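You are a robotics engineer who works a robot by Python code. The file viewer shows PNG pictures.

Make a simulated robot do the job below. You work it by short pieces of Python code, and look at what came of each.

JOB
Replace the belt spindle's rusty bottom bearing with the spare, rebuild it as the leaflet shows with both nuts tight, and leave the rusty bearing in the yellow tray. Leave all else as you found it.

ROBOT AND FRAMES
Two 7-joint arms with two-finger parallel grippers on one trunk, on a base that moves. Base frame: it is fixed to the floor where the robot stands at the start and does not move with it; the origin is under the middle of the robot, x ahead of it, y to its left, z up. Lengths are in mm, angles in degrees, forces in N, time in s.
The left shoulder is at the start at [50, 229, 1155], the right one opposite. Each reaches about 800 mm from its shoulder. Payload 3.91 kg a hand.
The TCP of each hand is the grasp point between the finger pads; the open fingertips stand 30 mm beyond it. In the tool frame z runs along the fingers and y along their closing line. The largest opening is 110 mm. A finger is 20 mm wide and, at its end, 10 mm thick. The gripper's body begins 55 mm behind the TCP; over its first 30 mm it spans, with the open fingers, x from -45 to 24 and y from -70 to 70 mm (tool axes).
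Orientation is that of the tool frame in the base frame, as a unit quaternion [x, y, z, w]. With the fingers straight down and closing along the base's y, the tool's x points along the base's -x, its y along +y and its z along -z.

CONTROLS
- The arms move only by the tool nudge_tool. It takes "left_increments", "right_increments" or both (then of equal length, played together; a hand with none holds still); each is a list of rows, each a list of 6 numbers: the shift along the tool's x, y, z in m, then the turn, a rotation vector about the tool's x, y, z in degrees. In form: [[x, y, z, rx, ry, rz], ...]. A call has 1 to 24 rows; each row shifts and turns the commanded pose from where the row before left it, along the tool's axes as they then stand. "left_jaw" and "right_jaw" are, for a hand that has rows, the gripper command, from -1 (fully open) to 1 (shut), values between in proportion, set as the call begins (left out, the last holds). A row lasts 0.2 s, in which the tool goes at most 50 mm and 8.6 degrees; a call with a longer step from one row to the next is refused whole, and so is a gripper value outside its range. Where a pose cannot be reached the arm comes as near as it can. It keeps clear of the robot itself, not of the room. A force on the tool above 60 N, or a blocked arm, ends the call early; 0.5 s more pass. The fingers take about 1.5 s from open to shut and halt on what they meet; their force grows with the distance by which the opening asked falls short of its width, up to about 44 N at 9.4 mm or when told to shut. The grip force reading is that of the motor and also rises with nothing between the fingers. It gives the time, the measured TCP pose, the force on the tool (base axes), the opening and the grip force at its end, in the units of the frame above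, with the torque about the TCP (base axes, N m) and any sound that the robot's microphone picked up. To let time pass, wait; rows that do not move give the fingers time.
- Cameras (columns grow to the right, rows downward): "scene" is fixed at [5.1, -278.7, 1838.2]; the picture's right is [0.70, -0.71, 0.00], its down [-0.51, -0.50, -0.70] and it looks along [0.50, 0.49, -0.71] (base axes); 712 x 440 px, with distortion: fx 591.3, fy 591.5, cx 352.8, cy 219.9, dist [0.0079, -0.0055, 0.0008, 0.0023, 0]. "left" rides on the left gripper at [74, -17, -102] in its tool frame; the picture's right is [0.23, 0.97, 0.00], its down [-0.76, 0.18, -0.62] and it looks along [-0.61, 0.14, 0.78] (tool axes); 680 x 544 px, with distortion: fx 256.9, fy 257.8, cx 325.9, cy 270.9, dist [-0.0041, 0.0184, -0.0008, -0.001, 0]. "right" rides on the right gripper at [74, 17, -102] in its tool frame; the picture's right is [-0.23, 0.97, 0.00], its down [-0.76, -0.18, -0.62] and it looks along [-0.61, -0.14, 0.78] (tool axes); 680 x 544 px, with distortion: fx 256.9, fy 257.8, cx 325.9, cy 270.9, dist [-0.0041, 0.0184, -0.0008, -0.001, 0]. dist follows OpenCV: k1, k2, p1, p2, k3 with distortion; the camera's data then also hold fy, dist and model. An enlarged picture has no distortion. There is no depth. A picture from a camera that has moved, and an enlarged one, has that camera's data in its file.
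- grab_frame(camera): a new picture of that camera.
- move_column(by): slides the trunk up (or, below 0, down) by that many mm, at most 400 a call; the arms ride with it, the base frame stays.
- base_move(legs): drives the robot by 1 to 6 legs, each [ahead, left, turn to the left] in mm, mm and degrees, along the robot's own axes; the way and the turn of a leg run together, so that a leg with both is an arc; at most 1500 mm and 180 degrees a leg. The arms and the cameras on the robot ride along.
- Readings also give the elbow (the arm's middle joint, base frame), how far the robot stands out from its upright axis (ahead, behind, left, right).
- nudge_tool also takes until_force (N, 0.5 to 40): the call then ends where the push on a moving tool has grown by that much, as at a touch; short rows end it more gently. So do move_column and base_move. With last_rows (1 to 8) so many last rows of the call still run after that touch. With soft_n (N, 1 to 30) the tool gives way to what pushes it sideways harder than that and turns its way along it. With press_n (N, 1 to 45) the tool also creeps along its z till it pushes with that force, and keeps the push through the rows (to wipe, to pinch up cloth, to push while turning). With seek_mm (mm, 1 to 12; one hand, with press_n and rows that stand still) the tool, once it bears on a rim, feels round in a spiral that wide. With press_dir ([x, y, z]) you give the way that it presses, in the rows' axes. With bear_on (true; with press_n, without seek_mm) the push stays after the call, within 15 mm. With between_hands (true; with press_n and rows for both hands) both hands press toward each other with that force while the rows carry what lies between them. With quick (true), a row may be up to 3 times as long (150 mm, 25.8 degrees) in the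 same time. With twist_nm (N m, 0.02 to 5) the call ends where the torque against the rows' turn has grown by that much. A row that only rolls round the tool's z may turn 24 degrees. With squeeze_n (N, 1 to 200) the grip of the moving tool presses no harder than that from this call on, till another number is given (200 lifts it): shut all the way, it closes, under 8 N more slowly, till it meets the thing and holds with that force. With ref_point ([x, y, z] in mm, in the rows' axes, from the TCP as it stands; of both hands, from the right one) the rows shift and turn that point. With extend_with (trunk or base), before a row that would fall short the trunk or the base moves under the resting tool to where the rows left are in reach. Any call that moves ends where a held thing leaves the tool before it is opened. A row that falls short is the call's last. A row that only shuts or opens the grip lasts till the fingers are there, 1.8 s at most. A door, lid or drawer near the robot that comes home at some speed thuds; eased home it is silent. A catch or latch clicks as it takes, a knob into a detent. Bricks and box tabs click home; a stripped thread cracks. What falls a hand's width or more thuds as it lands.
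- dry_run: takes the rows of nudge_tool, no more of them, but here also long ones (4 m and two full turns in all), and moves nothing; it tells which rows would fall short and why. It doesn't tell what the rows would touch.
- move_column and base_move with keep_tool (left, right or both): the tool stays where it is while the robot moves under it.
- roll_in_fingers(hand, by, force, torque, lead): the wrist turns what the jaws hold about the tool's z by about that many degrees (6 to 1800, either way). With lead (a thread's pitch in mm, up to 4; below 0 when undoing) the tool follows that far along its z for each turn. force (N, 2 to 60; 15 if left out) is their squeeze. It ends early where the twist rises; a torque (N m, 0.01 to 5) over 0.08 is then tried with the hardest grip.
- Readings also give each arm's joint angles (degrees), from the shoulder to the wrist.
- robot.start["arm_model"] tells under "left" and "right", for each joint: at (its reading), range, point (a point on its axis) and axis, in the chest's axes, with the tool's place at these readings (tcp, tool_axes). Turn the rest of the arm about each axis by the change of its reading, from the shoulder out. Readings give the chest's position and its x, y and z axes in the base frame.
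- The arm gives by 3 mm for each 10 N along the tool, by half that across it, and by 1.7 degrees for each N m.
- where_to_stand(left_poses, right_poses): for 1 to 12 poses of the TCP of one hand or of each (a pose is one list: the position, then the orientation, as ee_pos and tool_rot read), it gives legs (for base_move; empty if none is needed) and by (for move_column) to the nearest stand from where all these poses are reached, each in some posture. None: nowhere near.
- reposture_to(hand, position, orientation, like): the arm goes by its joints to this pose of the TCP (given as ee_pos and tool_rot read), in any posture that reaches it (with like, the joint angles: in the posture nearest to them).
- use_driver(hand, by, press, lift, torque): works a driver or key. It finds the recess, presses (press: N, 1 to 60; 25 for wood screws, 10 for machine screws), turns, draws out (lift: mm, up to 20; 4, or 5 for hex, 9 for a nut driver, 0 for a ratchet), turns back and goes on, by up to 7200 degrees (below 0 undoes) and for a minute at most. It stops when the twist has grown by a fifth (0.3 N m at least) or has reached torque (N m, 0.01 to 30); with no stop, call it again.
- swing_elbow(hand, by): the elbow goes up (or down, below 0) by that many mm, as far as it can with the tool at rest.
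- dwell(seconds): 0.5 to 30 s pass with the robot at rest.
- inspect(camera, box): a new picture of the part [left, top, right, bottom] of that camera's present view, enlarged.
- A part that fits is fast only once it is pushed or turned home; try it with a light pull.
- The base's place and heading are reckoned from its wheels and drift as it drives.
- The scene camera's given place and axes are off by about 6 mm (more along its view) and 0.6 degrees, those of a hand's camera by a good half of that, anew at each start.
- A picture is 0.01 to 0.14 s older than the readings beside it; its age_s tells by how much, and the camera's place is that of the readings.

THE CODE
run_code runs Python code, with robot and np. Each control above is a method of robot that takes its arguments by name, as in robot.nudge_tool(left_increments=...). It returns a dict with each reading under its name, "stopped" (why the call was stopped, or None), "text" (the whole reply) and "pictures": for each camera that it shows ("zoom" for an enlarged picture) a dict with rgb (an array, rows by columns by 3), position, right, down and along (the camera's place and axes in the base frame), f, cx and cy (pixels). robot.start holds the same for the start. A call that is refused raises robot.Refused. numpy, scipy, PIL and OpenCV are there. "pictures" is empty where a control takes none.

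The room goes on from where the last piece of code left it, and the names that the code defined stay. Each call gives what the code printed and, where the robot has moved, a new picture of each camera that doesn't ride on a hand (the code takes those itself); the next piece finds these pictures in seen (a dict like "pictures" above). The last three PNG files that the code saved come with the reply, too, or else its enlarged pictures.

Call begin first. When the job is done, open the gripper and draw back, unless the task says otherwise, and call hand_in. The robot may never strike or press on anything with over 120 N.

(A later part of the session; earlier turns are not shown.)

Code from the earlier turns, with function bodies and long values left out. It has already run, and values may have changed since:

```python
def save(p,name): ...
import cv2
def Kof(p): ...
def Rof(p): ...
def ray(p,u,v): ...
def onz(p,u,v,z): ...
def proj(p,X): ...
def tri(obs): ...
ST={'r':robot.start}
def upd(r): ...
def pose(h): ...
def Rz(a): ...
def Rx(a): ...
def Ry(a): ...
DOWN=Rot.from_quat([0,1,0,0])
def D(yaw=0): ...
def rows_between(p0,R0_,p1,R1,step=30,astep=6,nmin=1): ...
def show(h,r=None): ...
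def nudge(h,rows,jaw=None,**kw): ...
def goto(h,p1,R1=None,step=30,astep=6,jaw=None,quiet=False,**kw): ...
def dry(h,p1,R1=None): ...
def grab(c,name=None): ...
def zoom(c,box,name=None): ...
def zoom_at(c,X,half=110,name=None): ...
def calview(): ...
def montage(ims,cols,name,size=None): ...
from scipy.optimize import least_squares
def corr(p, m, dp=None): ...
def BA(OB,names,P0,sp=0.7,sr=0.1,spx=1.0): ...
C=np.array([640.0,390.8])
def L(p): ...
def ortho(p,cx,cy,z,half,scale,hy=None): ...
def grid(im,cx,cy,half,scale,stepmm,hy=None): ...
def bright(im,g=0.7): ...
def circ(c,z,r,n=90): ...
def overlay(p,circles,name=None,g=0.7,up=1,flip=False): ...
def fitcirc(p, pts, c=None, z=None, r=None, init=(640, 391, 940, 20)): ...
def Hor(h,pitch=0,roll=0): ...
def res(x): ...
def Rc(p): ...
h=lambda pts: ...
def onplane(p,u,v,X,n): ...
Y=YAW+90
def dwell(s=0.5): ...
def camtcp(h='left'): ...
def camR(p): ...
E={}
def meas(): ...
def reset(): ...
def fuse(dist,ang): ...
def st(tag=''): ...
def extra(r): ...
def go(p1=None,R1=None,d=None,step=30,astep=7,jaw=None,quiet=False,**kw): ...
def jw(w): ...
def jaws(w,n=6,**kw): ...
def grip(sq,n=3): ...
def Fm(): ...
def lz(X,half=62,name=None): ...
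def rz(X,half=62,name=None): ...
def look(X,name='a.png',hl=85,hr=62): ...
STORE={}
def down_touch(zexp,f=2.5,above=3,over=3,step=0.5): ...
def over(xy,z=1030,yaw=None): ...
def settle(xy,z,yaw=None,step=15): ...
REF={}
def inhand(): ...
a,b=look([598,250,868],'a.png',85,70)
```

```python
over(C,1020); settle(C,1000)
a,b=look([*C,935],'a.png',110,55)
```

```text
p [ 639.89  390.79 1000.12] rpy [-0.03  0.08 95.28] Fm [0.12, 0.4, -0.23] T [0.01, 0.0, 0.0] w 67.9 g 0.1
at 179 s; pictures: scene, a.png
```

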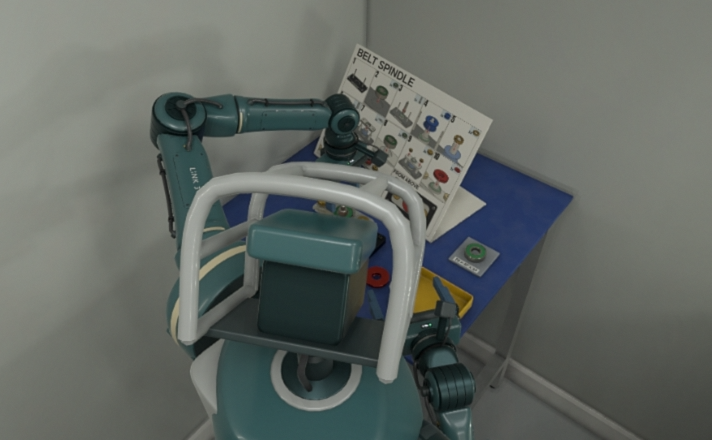

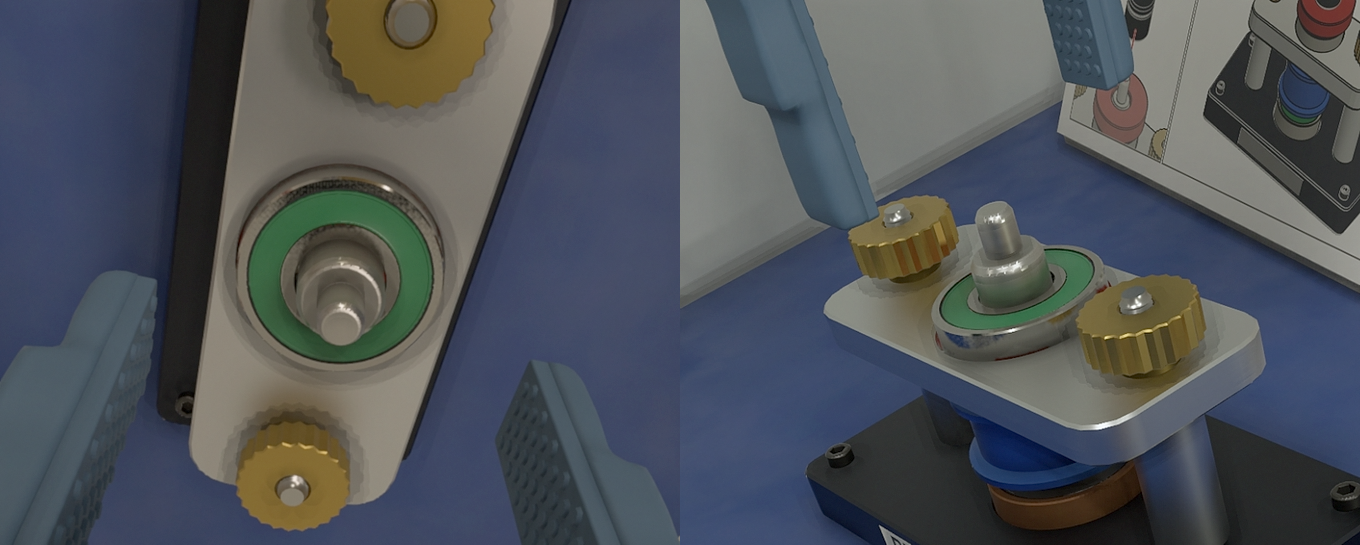

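```python
def mask_col(p,kind):
    hsv=cv2.cvtColor(cv2.GaussianBlur(p['rgb'],(3,3),0),cv2.COLOR_RGB2HSV).astype(int); H,S,Vv=hsv[...,0],hsv[...,1],hsv[...,2]
    if kind=='green': return (H>50)&(H<90)&(S>80)&(Vv>30)
    if kind=='red': return ((H<8)|(H>170))&(S>140)&(Vv>30)
    if kind=='yellow': return (H>12)&(H<32)&(S>120)&(Vv>30)
def hullpts(mk,minarea=300):
    mk=cv2.morphologyEx(mk.astype(np.uint8),cv2.MORPH_OPEN,np.ones((3,3),np.uint8))
    cs,_=cv2.findContours(mk,cv2.RETR_EXTERNAL,cv2.CHAIN_APPROX_NONE)
    cs=[c for c in cs if cv2.contourArea(c)>minarea]
    return np.concatenate(cs)[:,0].astype(float)
def onz_many(p,uv,z):
    K,d=Kof(p); q=cv2.undistortPoints(np.array(uv,float).reshape(-1,1,2),K,d)[:,0]
    w=np.c_[q,np.ones(len(q))]@Rof(p); o=np.array(p['position'],float)
    return (o+w*((z-o[2])/w[:,2])[:,None])[:,:2]
def seal(ps,c0,z0,r0=20.3,fixz=False,fixr=False,kind='green',tol=2.0,verbose=True):
    pts=[hullpts(mask_col(p,kind)) for p in ps]; x=np.array([c0[0],c0[1],z0,r0],float); x0=x.copy()
    for t in (tol*2,tol,0.6,0.4):
        sel=[q[np.abs(np.linalg.norm(onz_many(p,q,x[2])-x[:2],axis=1)-x[3])<t] for p,q in zip(ps,pts)]
        def res(x): return np.concatenate([np.linalg.norm(onz_many(p,q,x[2])-x[:2],axis=1)-x[3] for p,q in zip(ps,sel) if len(q)]+[[(x[2]-z0)*(1e3 if fixz else 1e-3),(x[3]-r0)*(1e3 if fixr else 1e-3)]])
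        s=least_squares(res,x,loss='soft_l1',f_scale=0.2); x=s.x
    if verbose: print('seal',x,[len(q) for q in sel],np.sqrt(np.mean(s.fun**2)).round(2))
    return x
seal([a,b],C,934); seal([a],C,934,fixz=True)
print('stub',tri([(a,340,325),(b,994-680,208)]),'sL',tri([(a,291,494),(b,895-680,209)]),'sR',tri([(a,410,21),(b,1134-680,293)]))
REF['top']=(a,b)
print(ST['r']['text'])
```

```text
seal [640.14 391.02 934.39  20.84] [504, 235] 0.13
seal [640.06 391.21 934.    20.88] [504] 0.08
stub (array([640.25, 390.77, 955.56]), [0.2, 0.2]) sL (array([635.13, 446.16, 945.48]), [0.2, 0.2]) sR (array([645.32, 336.08, 944.95]), [0.1, 0.1])
t: 178.6
left_ee_pos: [639.2, 390.9, 1000.0]
left_tool_rot: [0.739, -0.673, 0.002, 0.001]
left_ft_force: [0.4, 0.4, -0.6]
left_mean force: [0.12, 0.4, -0.23]
left_ft_torque: [0.01, 0.0, 0.0]
left_gripper_width: 67.9
left_grip_force: 0.1
left_joint angles: [-44.2, 119.1, 35.0, 97.3, 109.4, -75.1, 119.0]
left_elbow: [366.8, 493.1, 1259.2]
right_ee_pos: [510.0, 95.7, 1017.0]
right_tool_rot: [0.658, 0.371, 0.569, -0.324]
right_ft_force: [-0.4, -0.3, 0.0]
right_mean force: [0.03, -0.61, -0.06]
right_ft_torque: [0.01, 0.01, -0.03]
right_gripper_width: 110.1
right_grip_force: 0.1
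right_joint angles: [4.7, 6.0, -47.5, 136.2, -163.9, 52.7, -3.8]
right_elbow: [279.0, -250.5, 848.1]
trunk travel left (down, up): [-377.0, 126.0]
robot x, y, heading: [187.4, 0.4, -0.1]
stands out: [507.0, 295.0, 565.0, 321.0]
chest position: [189.9, -1.9, 1156.2]
chest axes: [[1.0, -0.0026, 0.0], [0.0026, 1.0, 0.0], [0.0, 0.0, 1.0]]
at 179 s; pictures: none, as the robot has not moved
```

```python
C=np.array([640.1,390.9]); SR=np.array([645.15,335.95]); SL=np.array([635.0,445.95])
jaws(40)
over(SR,1000,yaw=-30); settle(SR,980,yaw=-30); settle(SR,964.5,yaw=-30,step=5)
a,b=look([*SR,940],'a.png',85,50); REF['nutR']=(a,b)
grip(200)
def tz(): return ST['r']['left_ft_torque'][2]
def turn(deg,n=1,dz=0,**kw):
    # deg>0: counter-clockwise from above (undoing); dz up
    r=nudge('left',[[0,0,-dz/n/1000,0,0,-deg/n]]*n,**kw); extra(r); return r
for i in range(10):
    r=turn(2); print(i,r['left_ft_torque'],r['left_ft_force'],(pose('left')[1]*DOWN.inv()).as_euler('xyz',degrees=True))
    if abs(tz())>1.0: break
reset(); st()
```

```text
jaws p [ 639.89  390.79 1000.12] rpy [-0.03  0.08 95.28] Fm [-0.01, 0.14, -0.08] T [0.0, -0.02, 0.0] w 40.0 g 0.0
 p [645.38 335.86 979.97] rpy [ -0.13  -0.   -29.95] Fm [0.08, 0.07, 0.34] T [-0.01, -0.01, -0.03] w 40.0 g 0.1
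 p [645.15 335.91 964.65] rpy [  0.02  -0.01 -30.08] Fm [0.28, 0.33, 0.39] T [0.01, -0.02, -0.03] w 40.0 g 0.1
grip p [645.15 335.91 964.65] rpy [  0.02  -0.01 -30.08] Fm [0.26, 0.09, 0.01] T [0.02, -0.01, 0.01] w 28.7 g 43.9
0 [0.0, -0.02, -0.1] [0.8, 0.1, 0.3] [  0.     0.   -28.49]
1 [0.01, -0.01, -0.09] [0.9, 0.0, -0.5] [ -0.09  -0.14 -26.49]
2 [-0.02, -0.02, -0.09] [1.8, 1.1, -0.4] [  0.     0.   -24.37]
3 [0.0, -0.03, -0.08] [0.6, 0.2, 0.7] [ -0.13   0.09 -22.26]
4 [0.02, 0.02, -0.07] [0.4, 0.0, 1.0] [  0.     0.   -20.39]
5 [0.01, 0.01, -0.09] [-0.4, 0.1, 1.2] [  0.     0.   -18.53]
6 [-0.04, 0.01, -0.06] [1.6, -1.1, 0.7] [  0.02  -0.11 -16.44]
7 [-0.03, -0.01, -0.03] [0.9, -2.0, 0.6] [  0.     0.   -14.36]
8 [0.04, -0.03, -0.11] [1.0, -1.2, -0.3] [  0.     0.   -12.52]
9 [-0.03, -0.01, -0.11] [0.5, 0.5, 0.0] [ -0.11  -0.01 -10.33]
 p [645.67 336.53 963.94] rpy [ -0.01   0.06 -10.39] Fm [0.32, -0.03, 0.37] T [-0.02, -0.02, -0.04] w 28.7 g 43.5
at 197 s; pictures: scene, a.png
```

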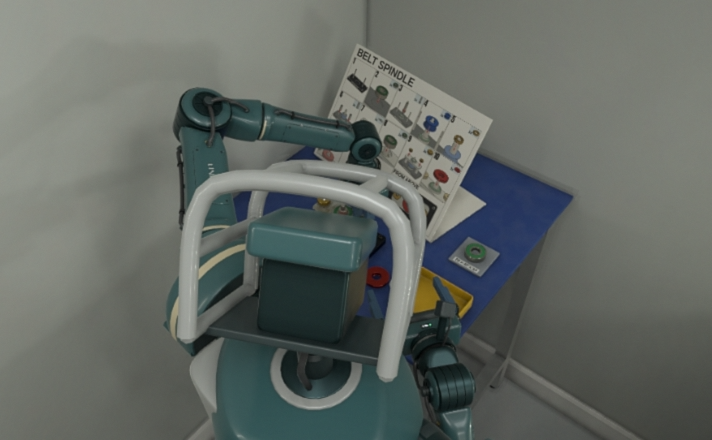

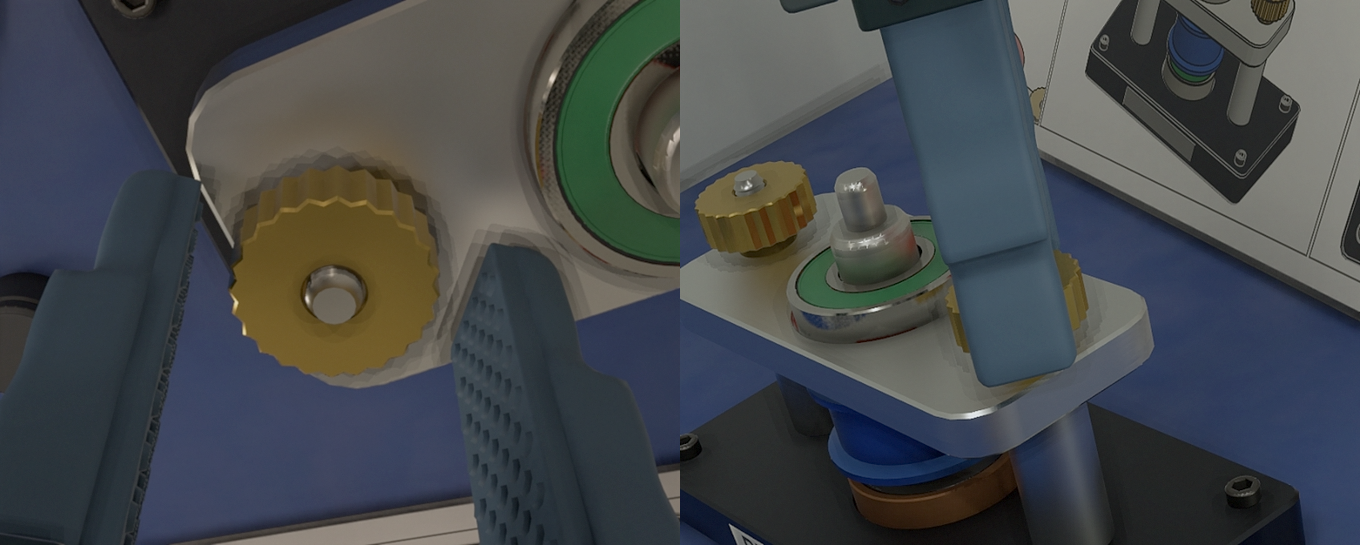

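```python
r=upd(robot.roll_in_fingers(hand='left',by=-360,force=20,torque=0.4,lead=-1.25)); extra(r); print({k:v for k,v in r.items() if not k.startswith(('left_','right_')) and k not in('text','pictures')})
reset(); st(); print(r['left_joint angles'],r['stands out'])
a,b=look([*SR,940],'a.png',85,50)
```

```text
>> None ['fingers rolled: -360.0', 'strokes: 4']
{'stopped': None, 't': 230.2, 'trunk travel left (down, up)': [-378.0, 125.0], 'robot x, y, heading': [187.4, 0.4, -0.1], 'stands out': [503.0, 295.0, 543.0, 322.0], 'chest position': [189.7, -2.0, 1157.9], 'chest axes': [[1.0, -0.0026, 0.0], [0.0026, 1.0, 0.0], [0.0, 0.0, 1.0]], 'fingers rolled': -360.0, 'strokes': 4}
 p [644.74 336.36 966.33] rpy [ 0.04  0.44 -9.6 ] Fm [0.0, 0.21, 0.19] T [0.02, 0.01, 0.01] w 45.2 g 0.1
[-49.9, 127.3, 34.3, 100.6, 110.7, -66.3, 22.3] [503.0, 295.0, 543.0, 322.0]
at 231 s; pictures: scene, a.png
```

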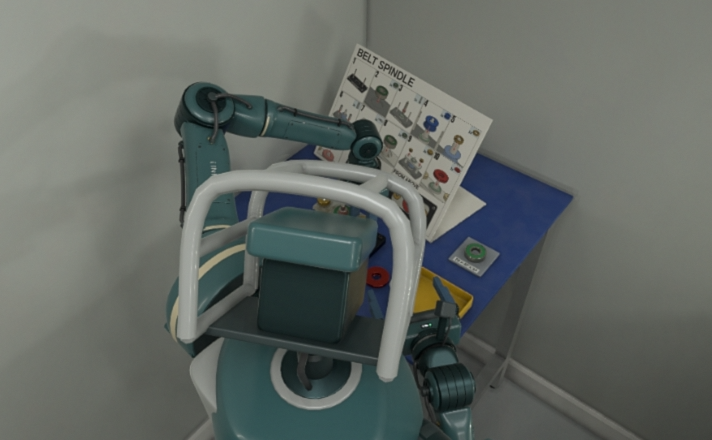

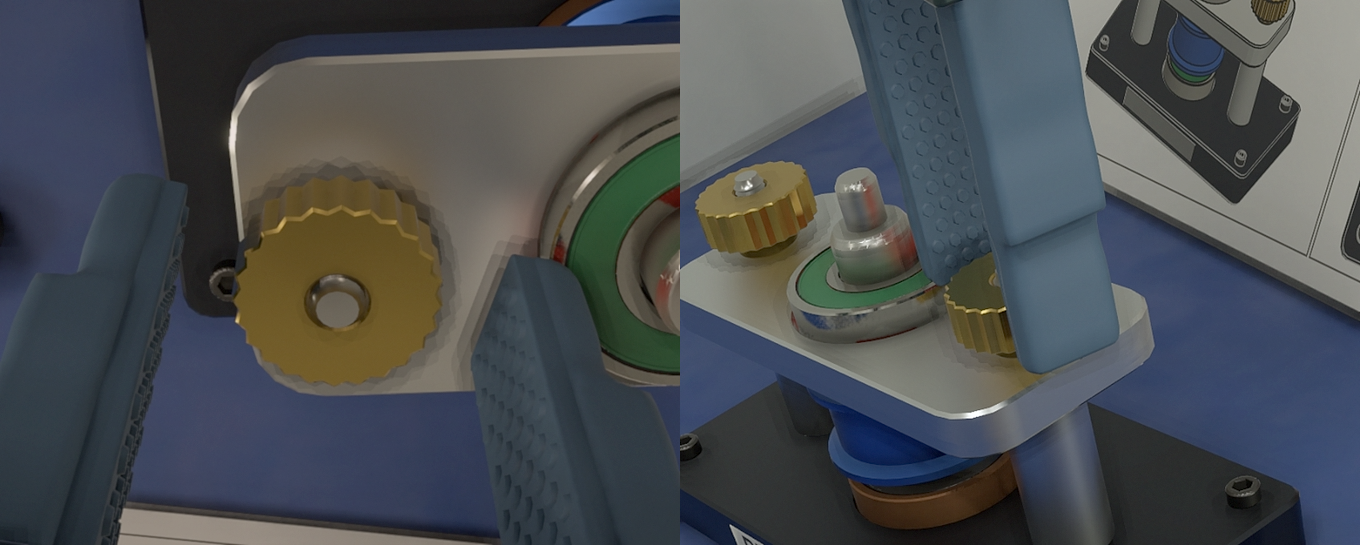

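```python
import time
def roll(by,force=15,torque=None,lead=None):
    kw={}
    if torque: kw['torque']=torque
    if lead: kw['lead']=lead
    t=time.time(); r=upd(robot.roll_in_fingers(hand='left',by=by,force=force,**kw)); extra(r); print('wall',round(time.time()-t,1),'F',r['left_ft_force'],'T',r['left_ft_torque']); reset(); st(); return r
settle(SR,965.7,yaw=-10)
r=roll(-1440,15,None,-1.25)
a,b=look([*SR,945],'a.png',85,50)
```

```text
p [645.32 336.15 965.47] rpy [ 0.1  -0.15 -9.88] Fm [-0.02, 0.1, 0.12] T [-0.03, 0.0, -0.03] w 45.2 g 0.1
   >> None ['fingers rolled: -860.0', 'strokes: 6']
wall 43.2 F [0.3, -0.4, -0.2] T [-0.02, 0.01, -0.02]
 p [644.83 336.48 968.75] rpy [  0.44   0.27 131.21] Fm [0.36, 0.04, 0.02] T [0.0, -0.02, -0.01] w 45.9 g 0.1
at 296 s; pictures: scene, a.png
```

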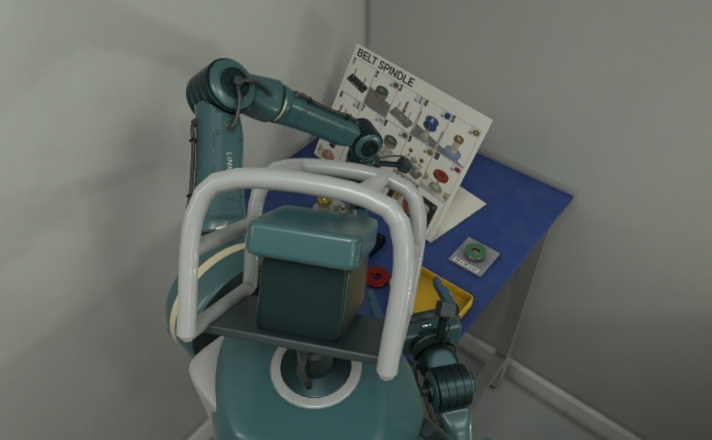

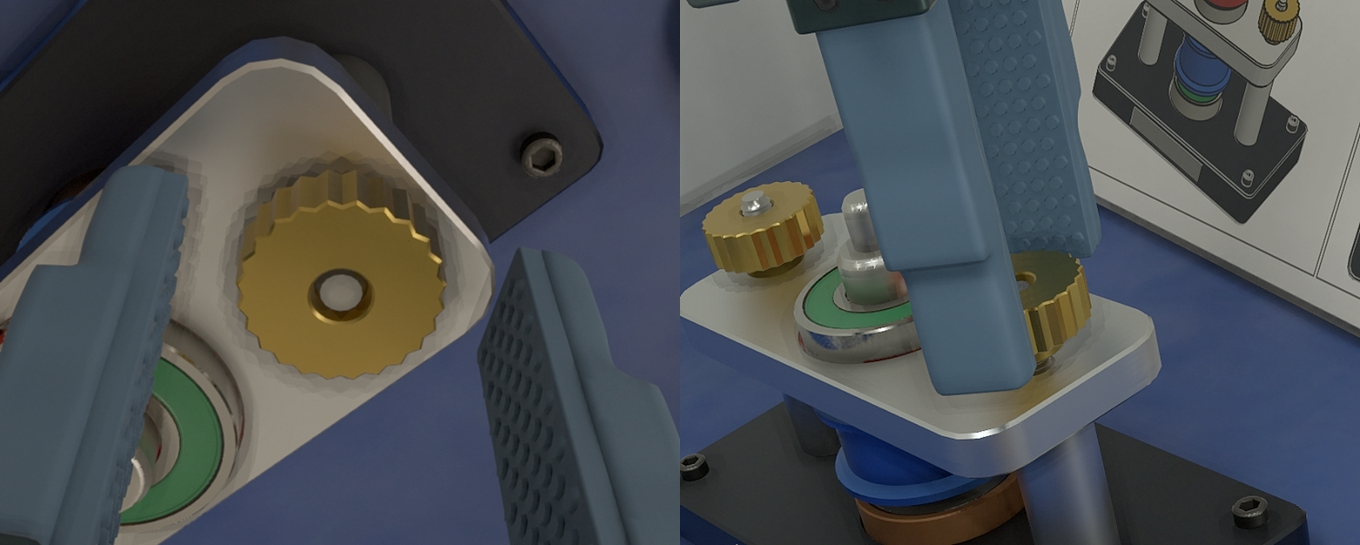

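```python
tot=1240
settle(SR,964.5+tot/360*1.25,yaw=-10)
r=roll(-860,15,None,-1.25); tot+=-r['fingers rolled']; print(tot)
a,b=look([*SR,945],'a.png',85,50)
```

```text
p [645.3  335.41 969.13] rpy [ 0.01  0.07 -9.96] Fm [0.17, -0.13, -0.04] T [-0.03, -0.04, -0.01] w 45.9 g 0.1
   >> it has come off its thread and is still held ['fingers rolled: -500.0', 'strokes: 4', 'stopped: it has come off its thread and is still held']
wall 18.3 F [-0.5, -0.4, 0.1] T [0.01, 0.01, -0.03]
 p [645.41 336.65 975.71] rpy [  0.56  -0.32 130.79] Fm [-0.02, -0.18, -0.53] T [0.02, 0.02, 0.02] w 28.5 g 41.9
1740.0
at 338 s; pictures: scene, a.png
```

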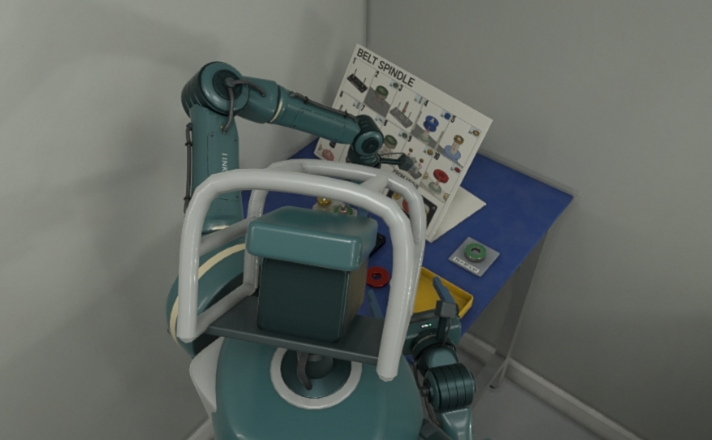

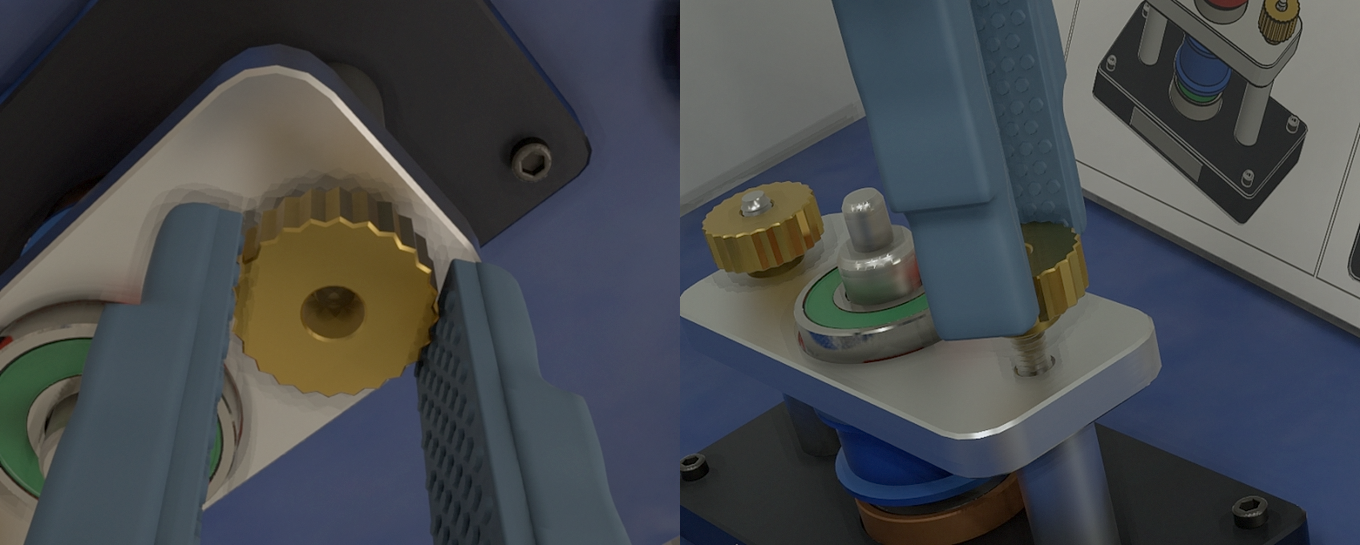

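```python
go(d=[0,0,14],step=1.5)
REF['nutR_hand']=inhand()
over((515,520),1020)
settle((515,520),912)
print(ST['r']['stands out'],ST['r']['left_elbow'])
down_touch(897.2,above=4,over=4)
STORE['nutR']=E['p'].copy()
a,b=look([515,520,868],'b.png',85,57)
```

```text
p [645.66 336.53 989.65] rpy [  0.54  -0.27 130.74] Fm [0.7, 0.03, -0.51] T [-0.03, -0.02, 0.0] w 28.5 g 41.8
 p [515.87 519.74 912.01] rpy [ 0.03  0.02 95.13] Fm [-0.14, 0.2, -0.43] T [-0.03, 0.01, -0.02] w 28.5 g 42.1
[392.0, 295.0, 590.0, 323.0] [244.6, 530.8, 1225.2]
   >> stopped in row 11 (left hand): the force on the tool changed by as much as was asked; the commanded pose now lies on the row's line, as far along as the tool got ["stopped in row 11 (left hand): the force on the tool changed by as much as was asked; the commanded pose now lies on the row's line, as far along as the tool got"]
 p [516.13 521.24 898.76] rpy [ 0.11  0.12 94.94] Fm [-0.03, -0.26, -0.1] T [0.02, -0.02, 0.05] w 28.5 g 41.7
at 352 s; pictures: scene, b.png
```

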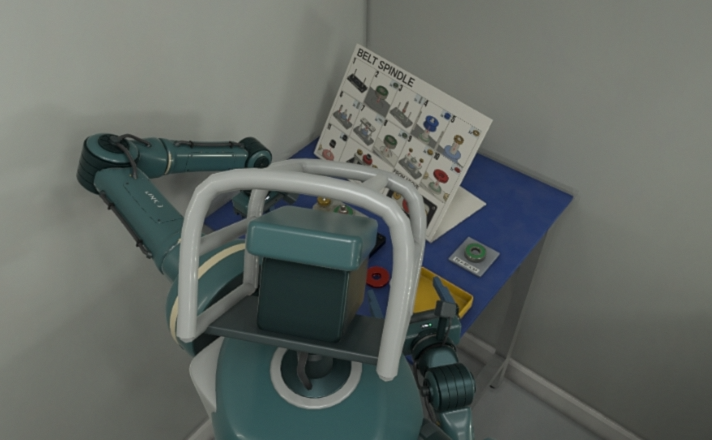

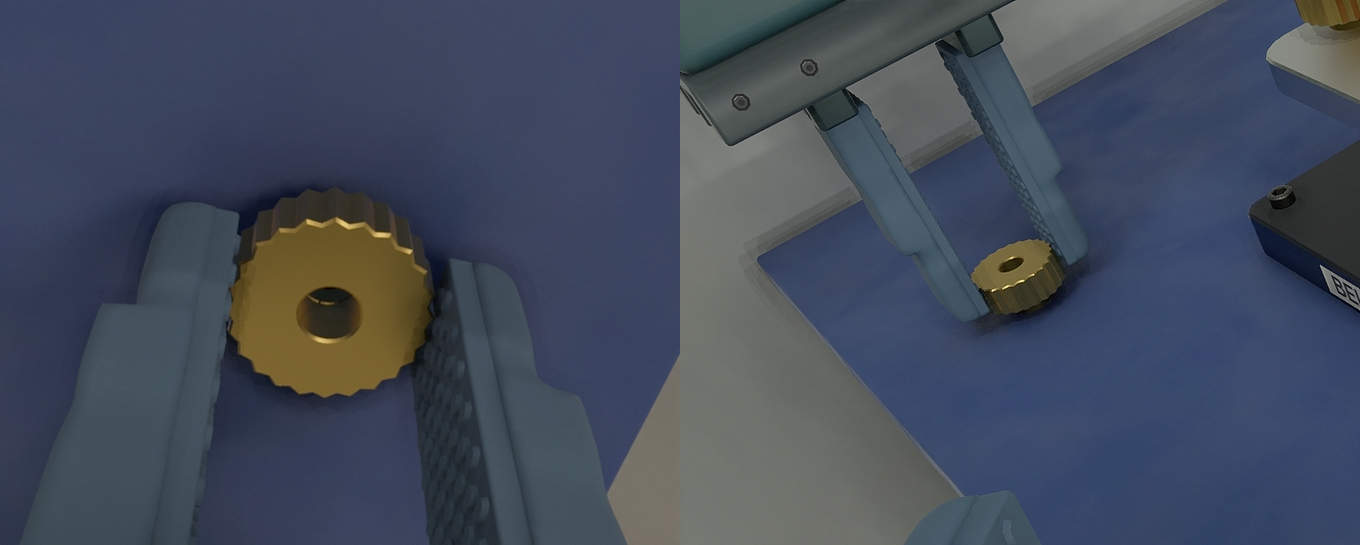

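```python
jaws(44); go(d=[0,0,20],step=10)
a,b=look([516,521,868],'a.png',85,57)
over(SL,1010,yaw=-10); jaws(40); settle(SL,980,yaw=-10); settle(SL,965,yaw=-10,step=5)
a,b=look([*SL,940],'b.png',85,50); REF['nutL']=(a,b)
grip(200)
for i in range(6):
    r=turn(2); print(i,r['left_ft_torque'],r['left_ft_force'])
    if abs(tz())>1.0: break
r=roll(-720,15,0.4,-1.25); tot=12-r['fingers rolled']; print(tot)
a,b=look([*SL,945],'c.png',85,50)
```

```text
jaws p [516.13 521.24 898.76] rpy [ 0.11  0.12 94.94] Fm [0.04, -0.26, 0.2] T [0.0, -0.04, 0.0] w 43.8 g 0.1
 p [515.33 521.1  919.1 ] rpy [ 0.08  0.04 94.95] Fm [-0.03, -0.22, 0.26] T [-0.02, -0.03, 0.02] w 43.8 g 0.0
jaws p [ 634.56  445.25 1008.68] rpy [ 0.28  0.06 -9.88] Fm [0.09, -0.26, -0.15] T [0.03, -0.01, -0.03] w 39.7 g 0.0
 p [634.95 446.18 979.95] rpy [  0.05  -0.02 -10.03] Fm [0.25, 0.47, -0.01] T [-0.01, 0.0, 0.0] w 39.7 g 0.1
 p [635.05 446.26 964.98] rpy [  0.04  -0.04 -10.03] Fm [-0.32, 0.0, 0.02] T [-0.01, 0.0, 0.03] w 39.7 g 0.0
grip p [635.05 446.26 964.98] rpy [  0.04  -0.04 -10.03] Fm [0.1, -1.06, 0.05] T [0.0, 0.0, -0.03] w 27.9 g 44.1
0 [0.01, 0.03, -0.1] [0.1, 0.0, 2.3]
1 [-0.01, 0.02, -0.12] [0.4, 0.8, 2.8]
2 [0.02, -0.02, -0.1] [2.2, 1.7, 1.3]
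3 [0.04, -0.02, -0.09] [2.4, 1.0, 0.7]
4 [0.17, -0.07, -0.05] [1.1, 1.1, 1.5]
5 [0.0, -0.08, -0.08] [2.2, 3.4, 1.1]
   >> None ['fingers rolled: -720.0', 'strokes: 6']
wall 42.6 F [0.0, 0.2, 0.0] T [0.03, 0.02, -0.01]
 p [635.13 446.04 967.16] rpy [-0.28  0.25  2.2 ] Fm [0.25, -0.3, 0.37] T [0.02, 0.0, 0.01] w 44.8 g 0.0
732.0
at 431 s; pictures: scene, a.png, b.png, c.png
```

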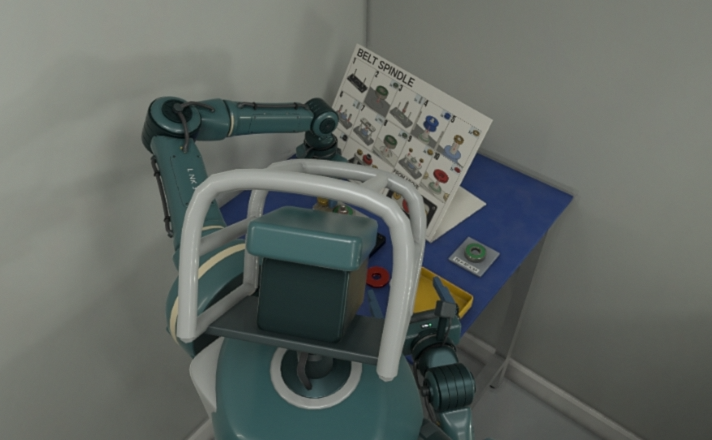

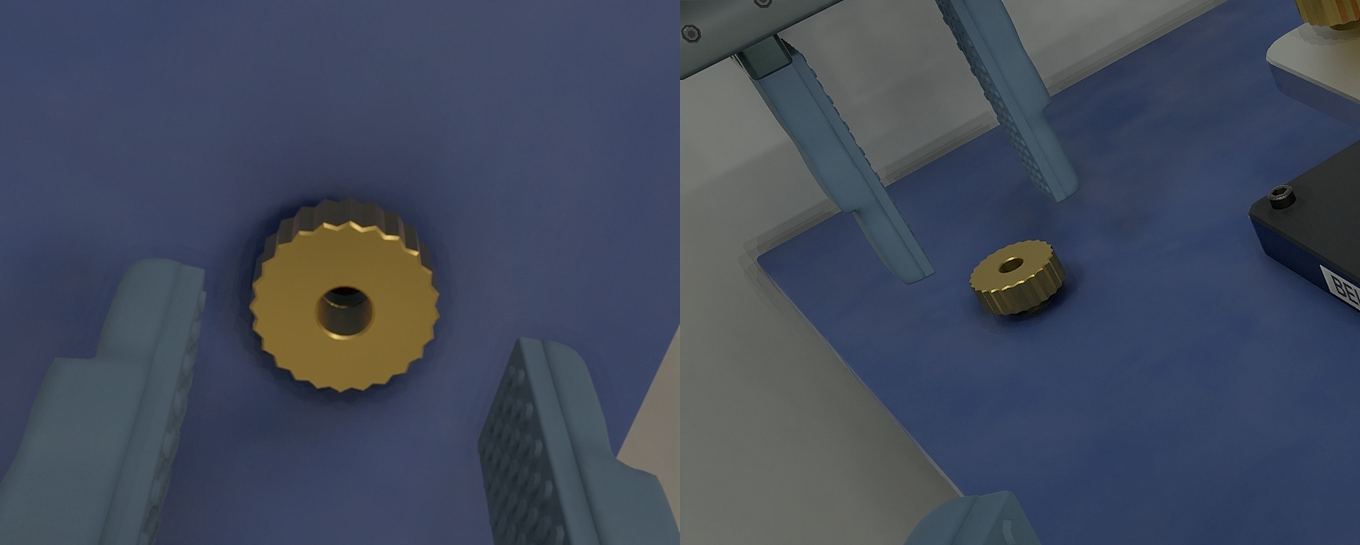

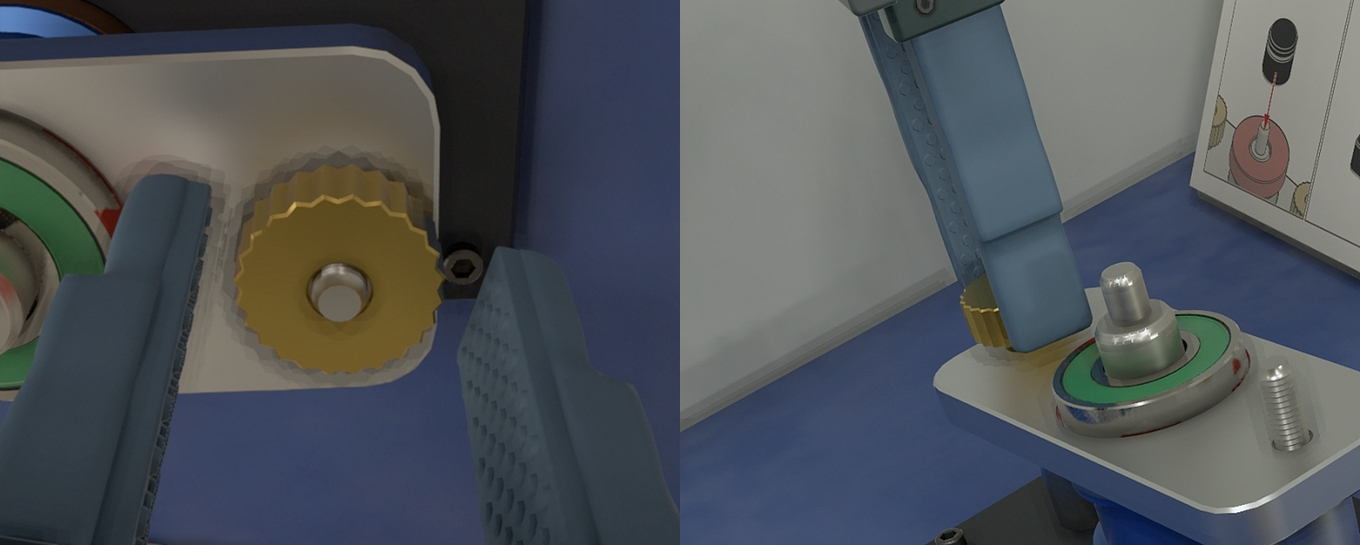

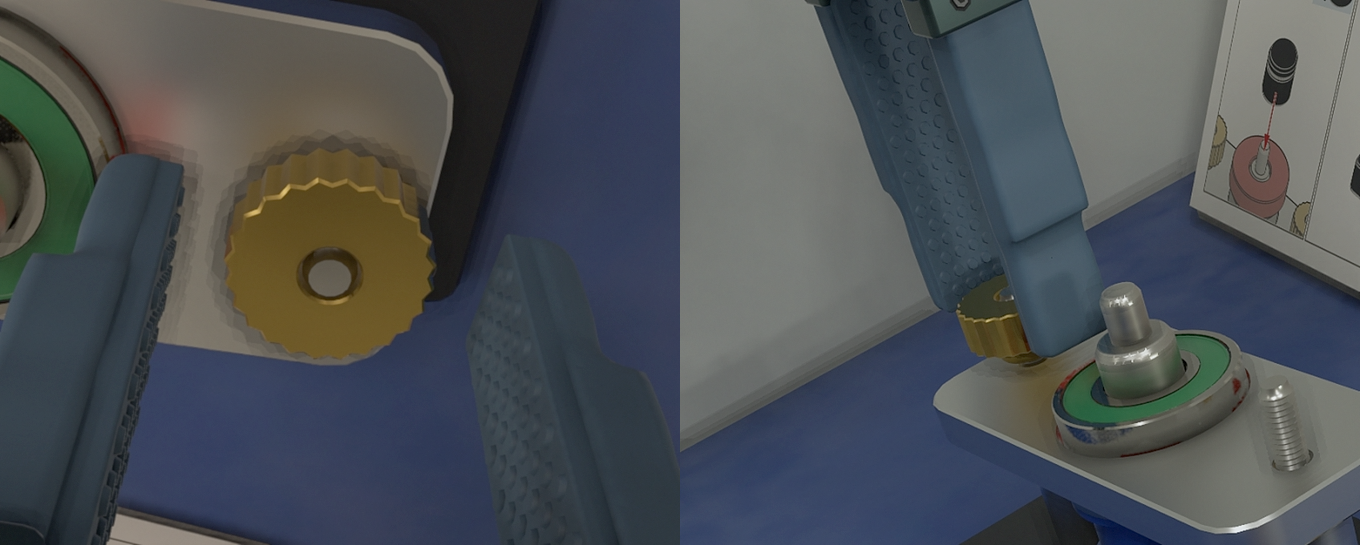

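```python
settle(SL,964.5+tot/360*1.25,yaw=-10)
r=roll(-720,15,None,-1.25); tot+=-r['fingers rolled']; print(tot)
a,b=look([*SL,945],'c.png',85,50)
```

```text
p [635.07 446.26 966.89] rpy [-0.03  0.01 -9.98] Fm [-0.14, 0.07, -0.03] T [0.01, -0.02, -0.02] w 44.8 g 0.0
   >> None ['fingers rolled: -720.0', 'strokes: 6']
wall 30.2 F [0.1, 0.6, 0.1] T [-0.02, -0.02, 0.0]
 p [633.93 445.95 971.96] rpy [-0.24  0.04 -9.9 ] Fm [-0.06, 0.07, -0.33] T [0.0, 0.0, 0.03] w 44.9 g 0.0
1452.0
at 497 s; pictures: scene, c.png
```

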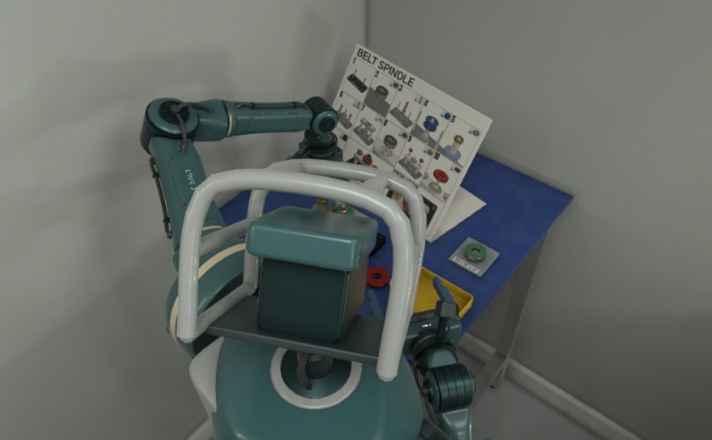

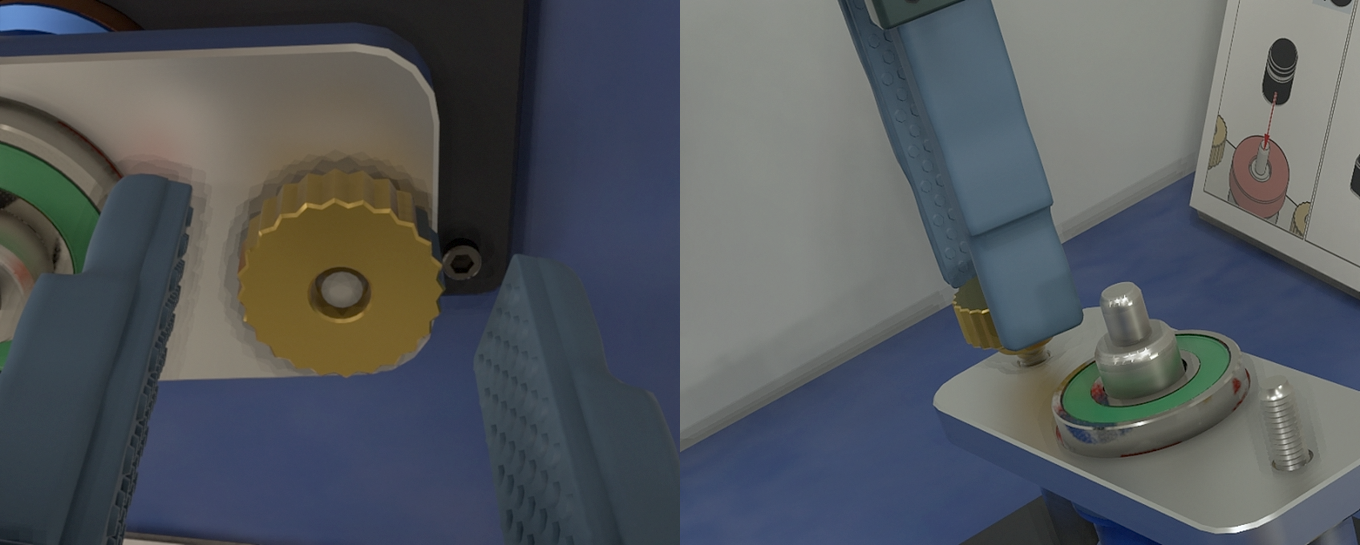

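```python
settle(SL,964.5+tot/360*1.25,yaw=-10)
r=roll(-720,15,None,-1.25); tot+=-r['fingers rolled']; print(tot)
a,b=look([*SL,945],'c.png',85,50)
```

```text
p [635.22 446.   969.51] rpy [ 0.11 -0.12 -9.93] Fm [0.07, 0.07, 0.06] T [0.01, -0.04, 0.02] w 44.9 g 0.1
   >> it has come off its thread and is still held ['fingers rolled: -170.0', 'strokes: 2', 'stopped: it has come off its thread and is still held']
wall 6.8 F [0.6, 0.4, -0.8] T [0.0, -0.01, 0.01]
 p [632.78 447.06 975.05] rpy [ -0.16  -0.16 160.08] Fm [-0.1, -0.03, -0.86] T [0.03, 0.02, 0.01] w 28.3 g 41.8
1622.0
at 508 s; pictures: scene, c.png
```

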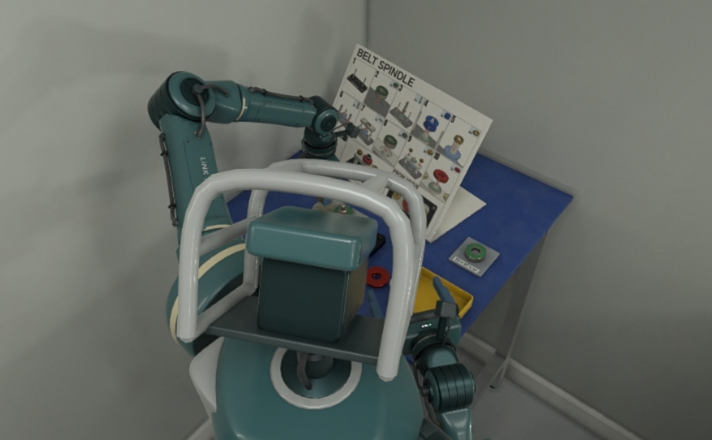

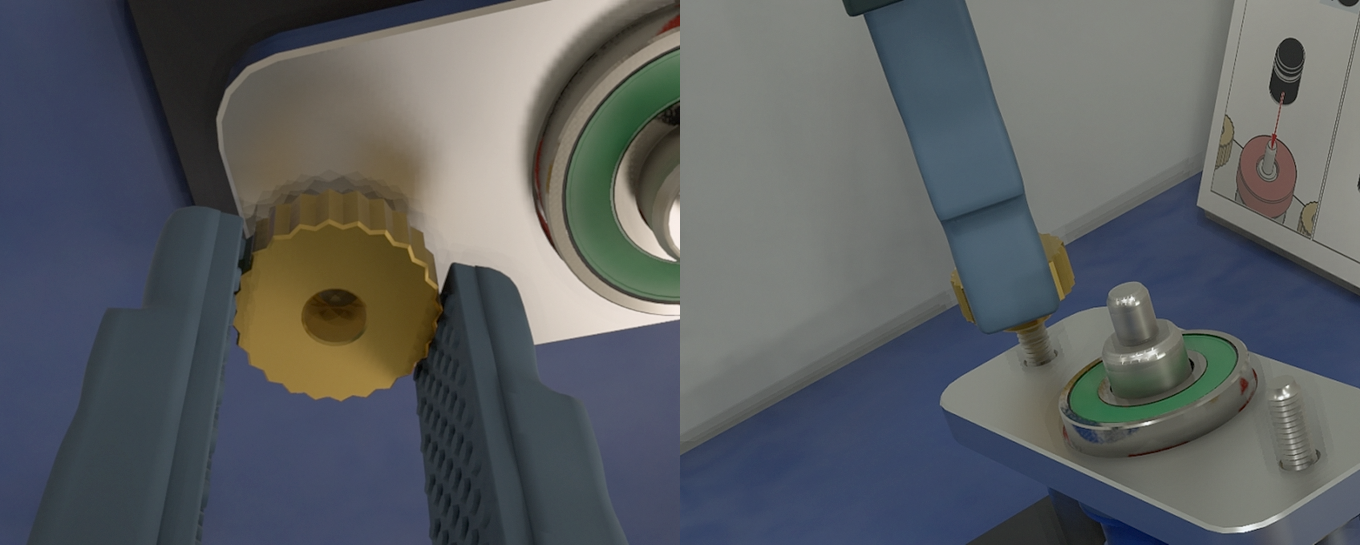

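```python
go(d=[0,0,15],step=1.5)
REF['nutL_hand']=inhand()
over((580,525),1020)
settle((580,525),912)
down_touch(898,above=4,over=4)
STORE['nutL']=E['p'].copy()
jaws(44); go(d=[0,0,20],step=10)
a,b=look([580,525,868],'a.png',85,57)
over(C,1020); jaws(62); settle(C,985); settle(C,958.3,step=6)
a,b=look([*C,935],'b.png',85,55)
```

```text
p [633.   446.32 990.44] rpy [ -0.11  -0.22 160.05] Fm [-0.3, -0.2, -0.47] T [0.05, 0.03, -0.01] w 28.3 g 42.1
 p [580.08 525.05 912.4 ] rpy [-0.01 -0.01 95.41] Fm [0.15, 0.18, -0.31] T [0.02, 0.02, 0.01] w 28.3 g 42.5
   >> stopped in row 15 (left hand): the force on the tool changed by as much as was asked; the commanded pose now lies on the row's line, as far along as the tool got ["stopped in row 15 (left hand): the force on the tool changed by as much as was asked; the commanded pose now lies on the row's line, as far along as the tool got"]
 p [581.31 525.03 896.95] rpy [-0.06  0.06 95.52] Fm [-0.25, -0.36, 0.28] T [0.0, 0.01, 0.01] w 28.3 g 41.8
jaws p [581.31 525.03 896.95] rpy [-0.06  0.06 95.52] Fm [-0.02, -0.01, 0.16] T [0.02, 0.0, 0.01] w 44.5 g 0.0
 p [580.28 524.58 916.56] rpy [-0.07 -0.01 95.56] Fm [-0.4, -0.25, 0.1] T [0.01, 0.01, 0.0] w 44.5 g 0.0
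jaws p [ 638.25  389.36 1022.54] rpy [-0.04 -0.06 95.16] Fm [0.13, -0.11, -0.15] T [0.02, 0.01, 0.01] w 62.3 g 0.1
 p [640.67 390.65 984.87] rpy [-0.04 -0.06 95.24] Fm [-0.16, 0.02, 0.19] T [-0.02, -0.01, 0.0] w 62.3 g 0.0
 p [640.03 390.75 958.02] rpy [-0.01  0.02 95.44] Fm [0.27, 0.22, 0.32] T [0.03, 0.02, 0.0] w 62.3 g 0.1
at 539 s; pictures: scene, a.png, b.png
```

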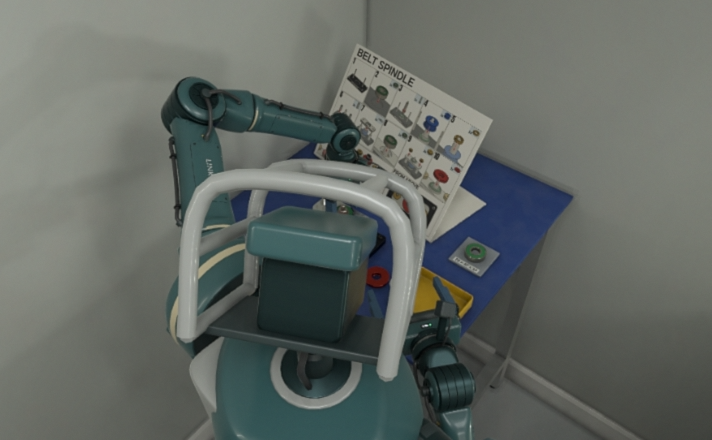

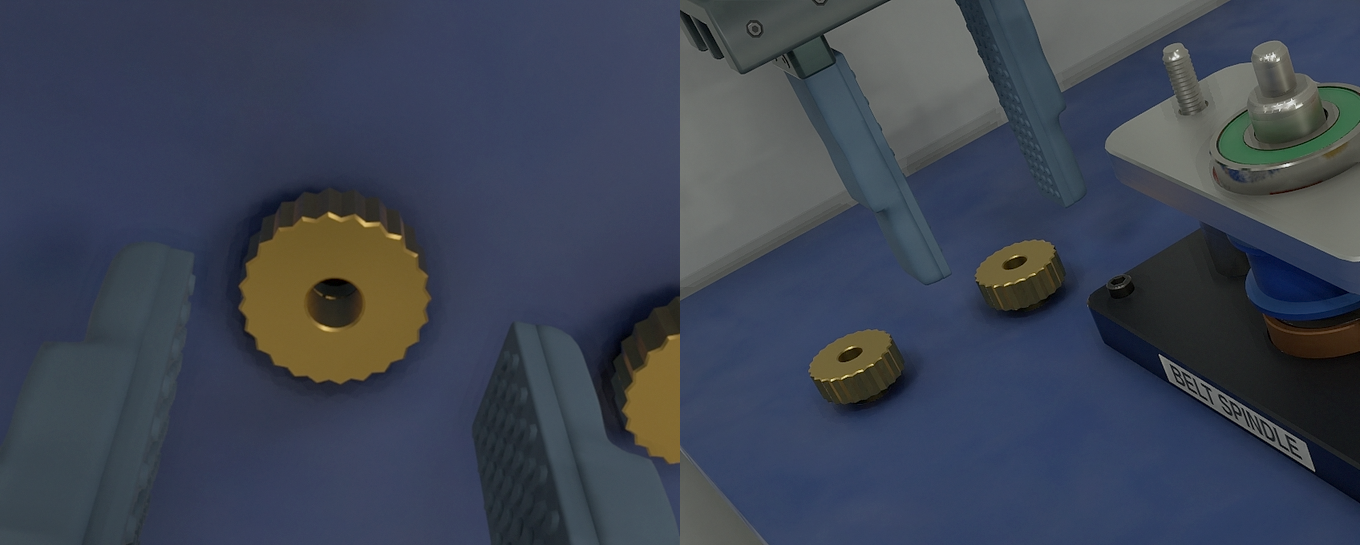

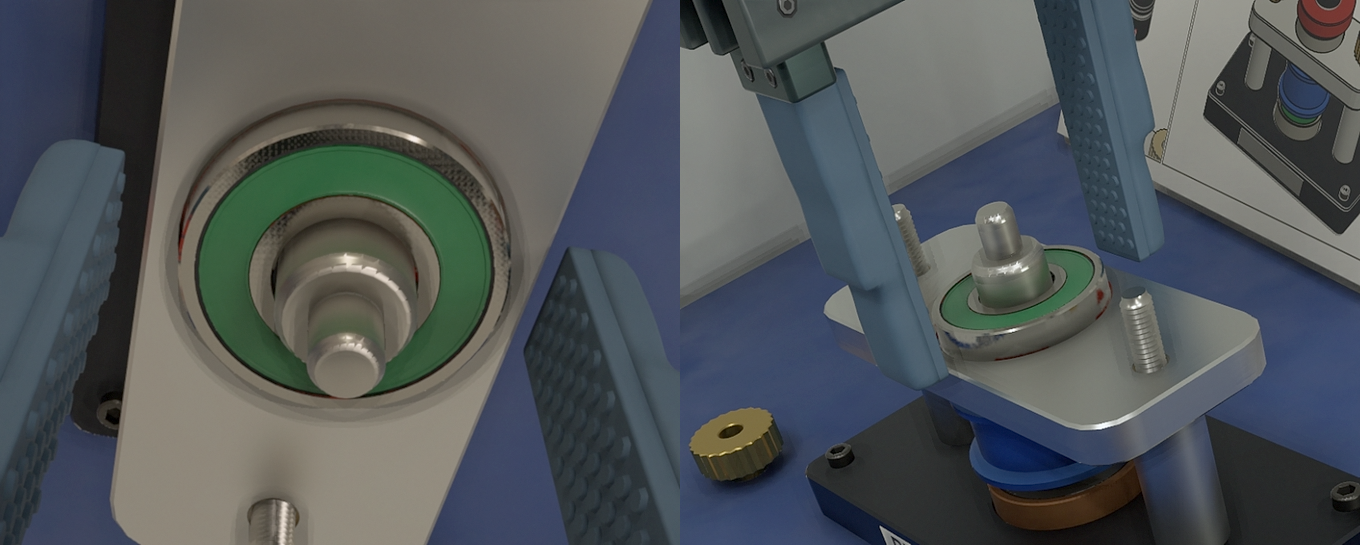

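```python
go([*C,958.6],D(Y))
grip(25)
STORE['tb_grip']=E['p'].copy()
REF['tb_seated']=inhand()
for i in range(4):
    go(d=[0,0,2.5],step=0.5)
    if Fm()[2]<-4: break
a,b=look([*C,940],'b.png',85,55)
```

```text
p [640.24 391.02 958.55] rpy [ 0.01  0.   95.4 ] Fm [0.15, -0.2, -0.03] T [0.0, -0.01, 0.01] w 62.3 g 0.0
grip p [640.24 391.02 958.55] rpy [ 0.01  0.   95.4 ] Fm [-3.18, 0.41, 0.21] T [0.02, 0.11, -0.03] w 46.3 g 25.7
 p [640.32 391.21 960.76] rpy [ 0.14  0.08 95.37] Fm [-2.6, -0.1, -1.26] T [-0.01, 0.08, -0.01] w 46.3 g 25.8
 p [640.32 391.36 963.06] rpy [ 0.21  0.13 95.36] Fm [-3.34, 0.18, -1.77] T [-0.03, 0.15, 0.0] w 46.3 g 25.9
 p [640.18 391.51 965.28] rpy [ 0.28  0.17 95.35] Fm [-2.93, -0.23, -1.98] T [0.03, 0.12, 0.0] w 46.3 g 26.1
 p [640.4  391.59 967.86] rpy [ 0.22  0.22 95.34] Fm [-0.29, 0.06, -1.31] T [-0.03, 0.06, -0.02] w 46.3 g 26.1
at 549 s; pictures: scene, b.png
```

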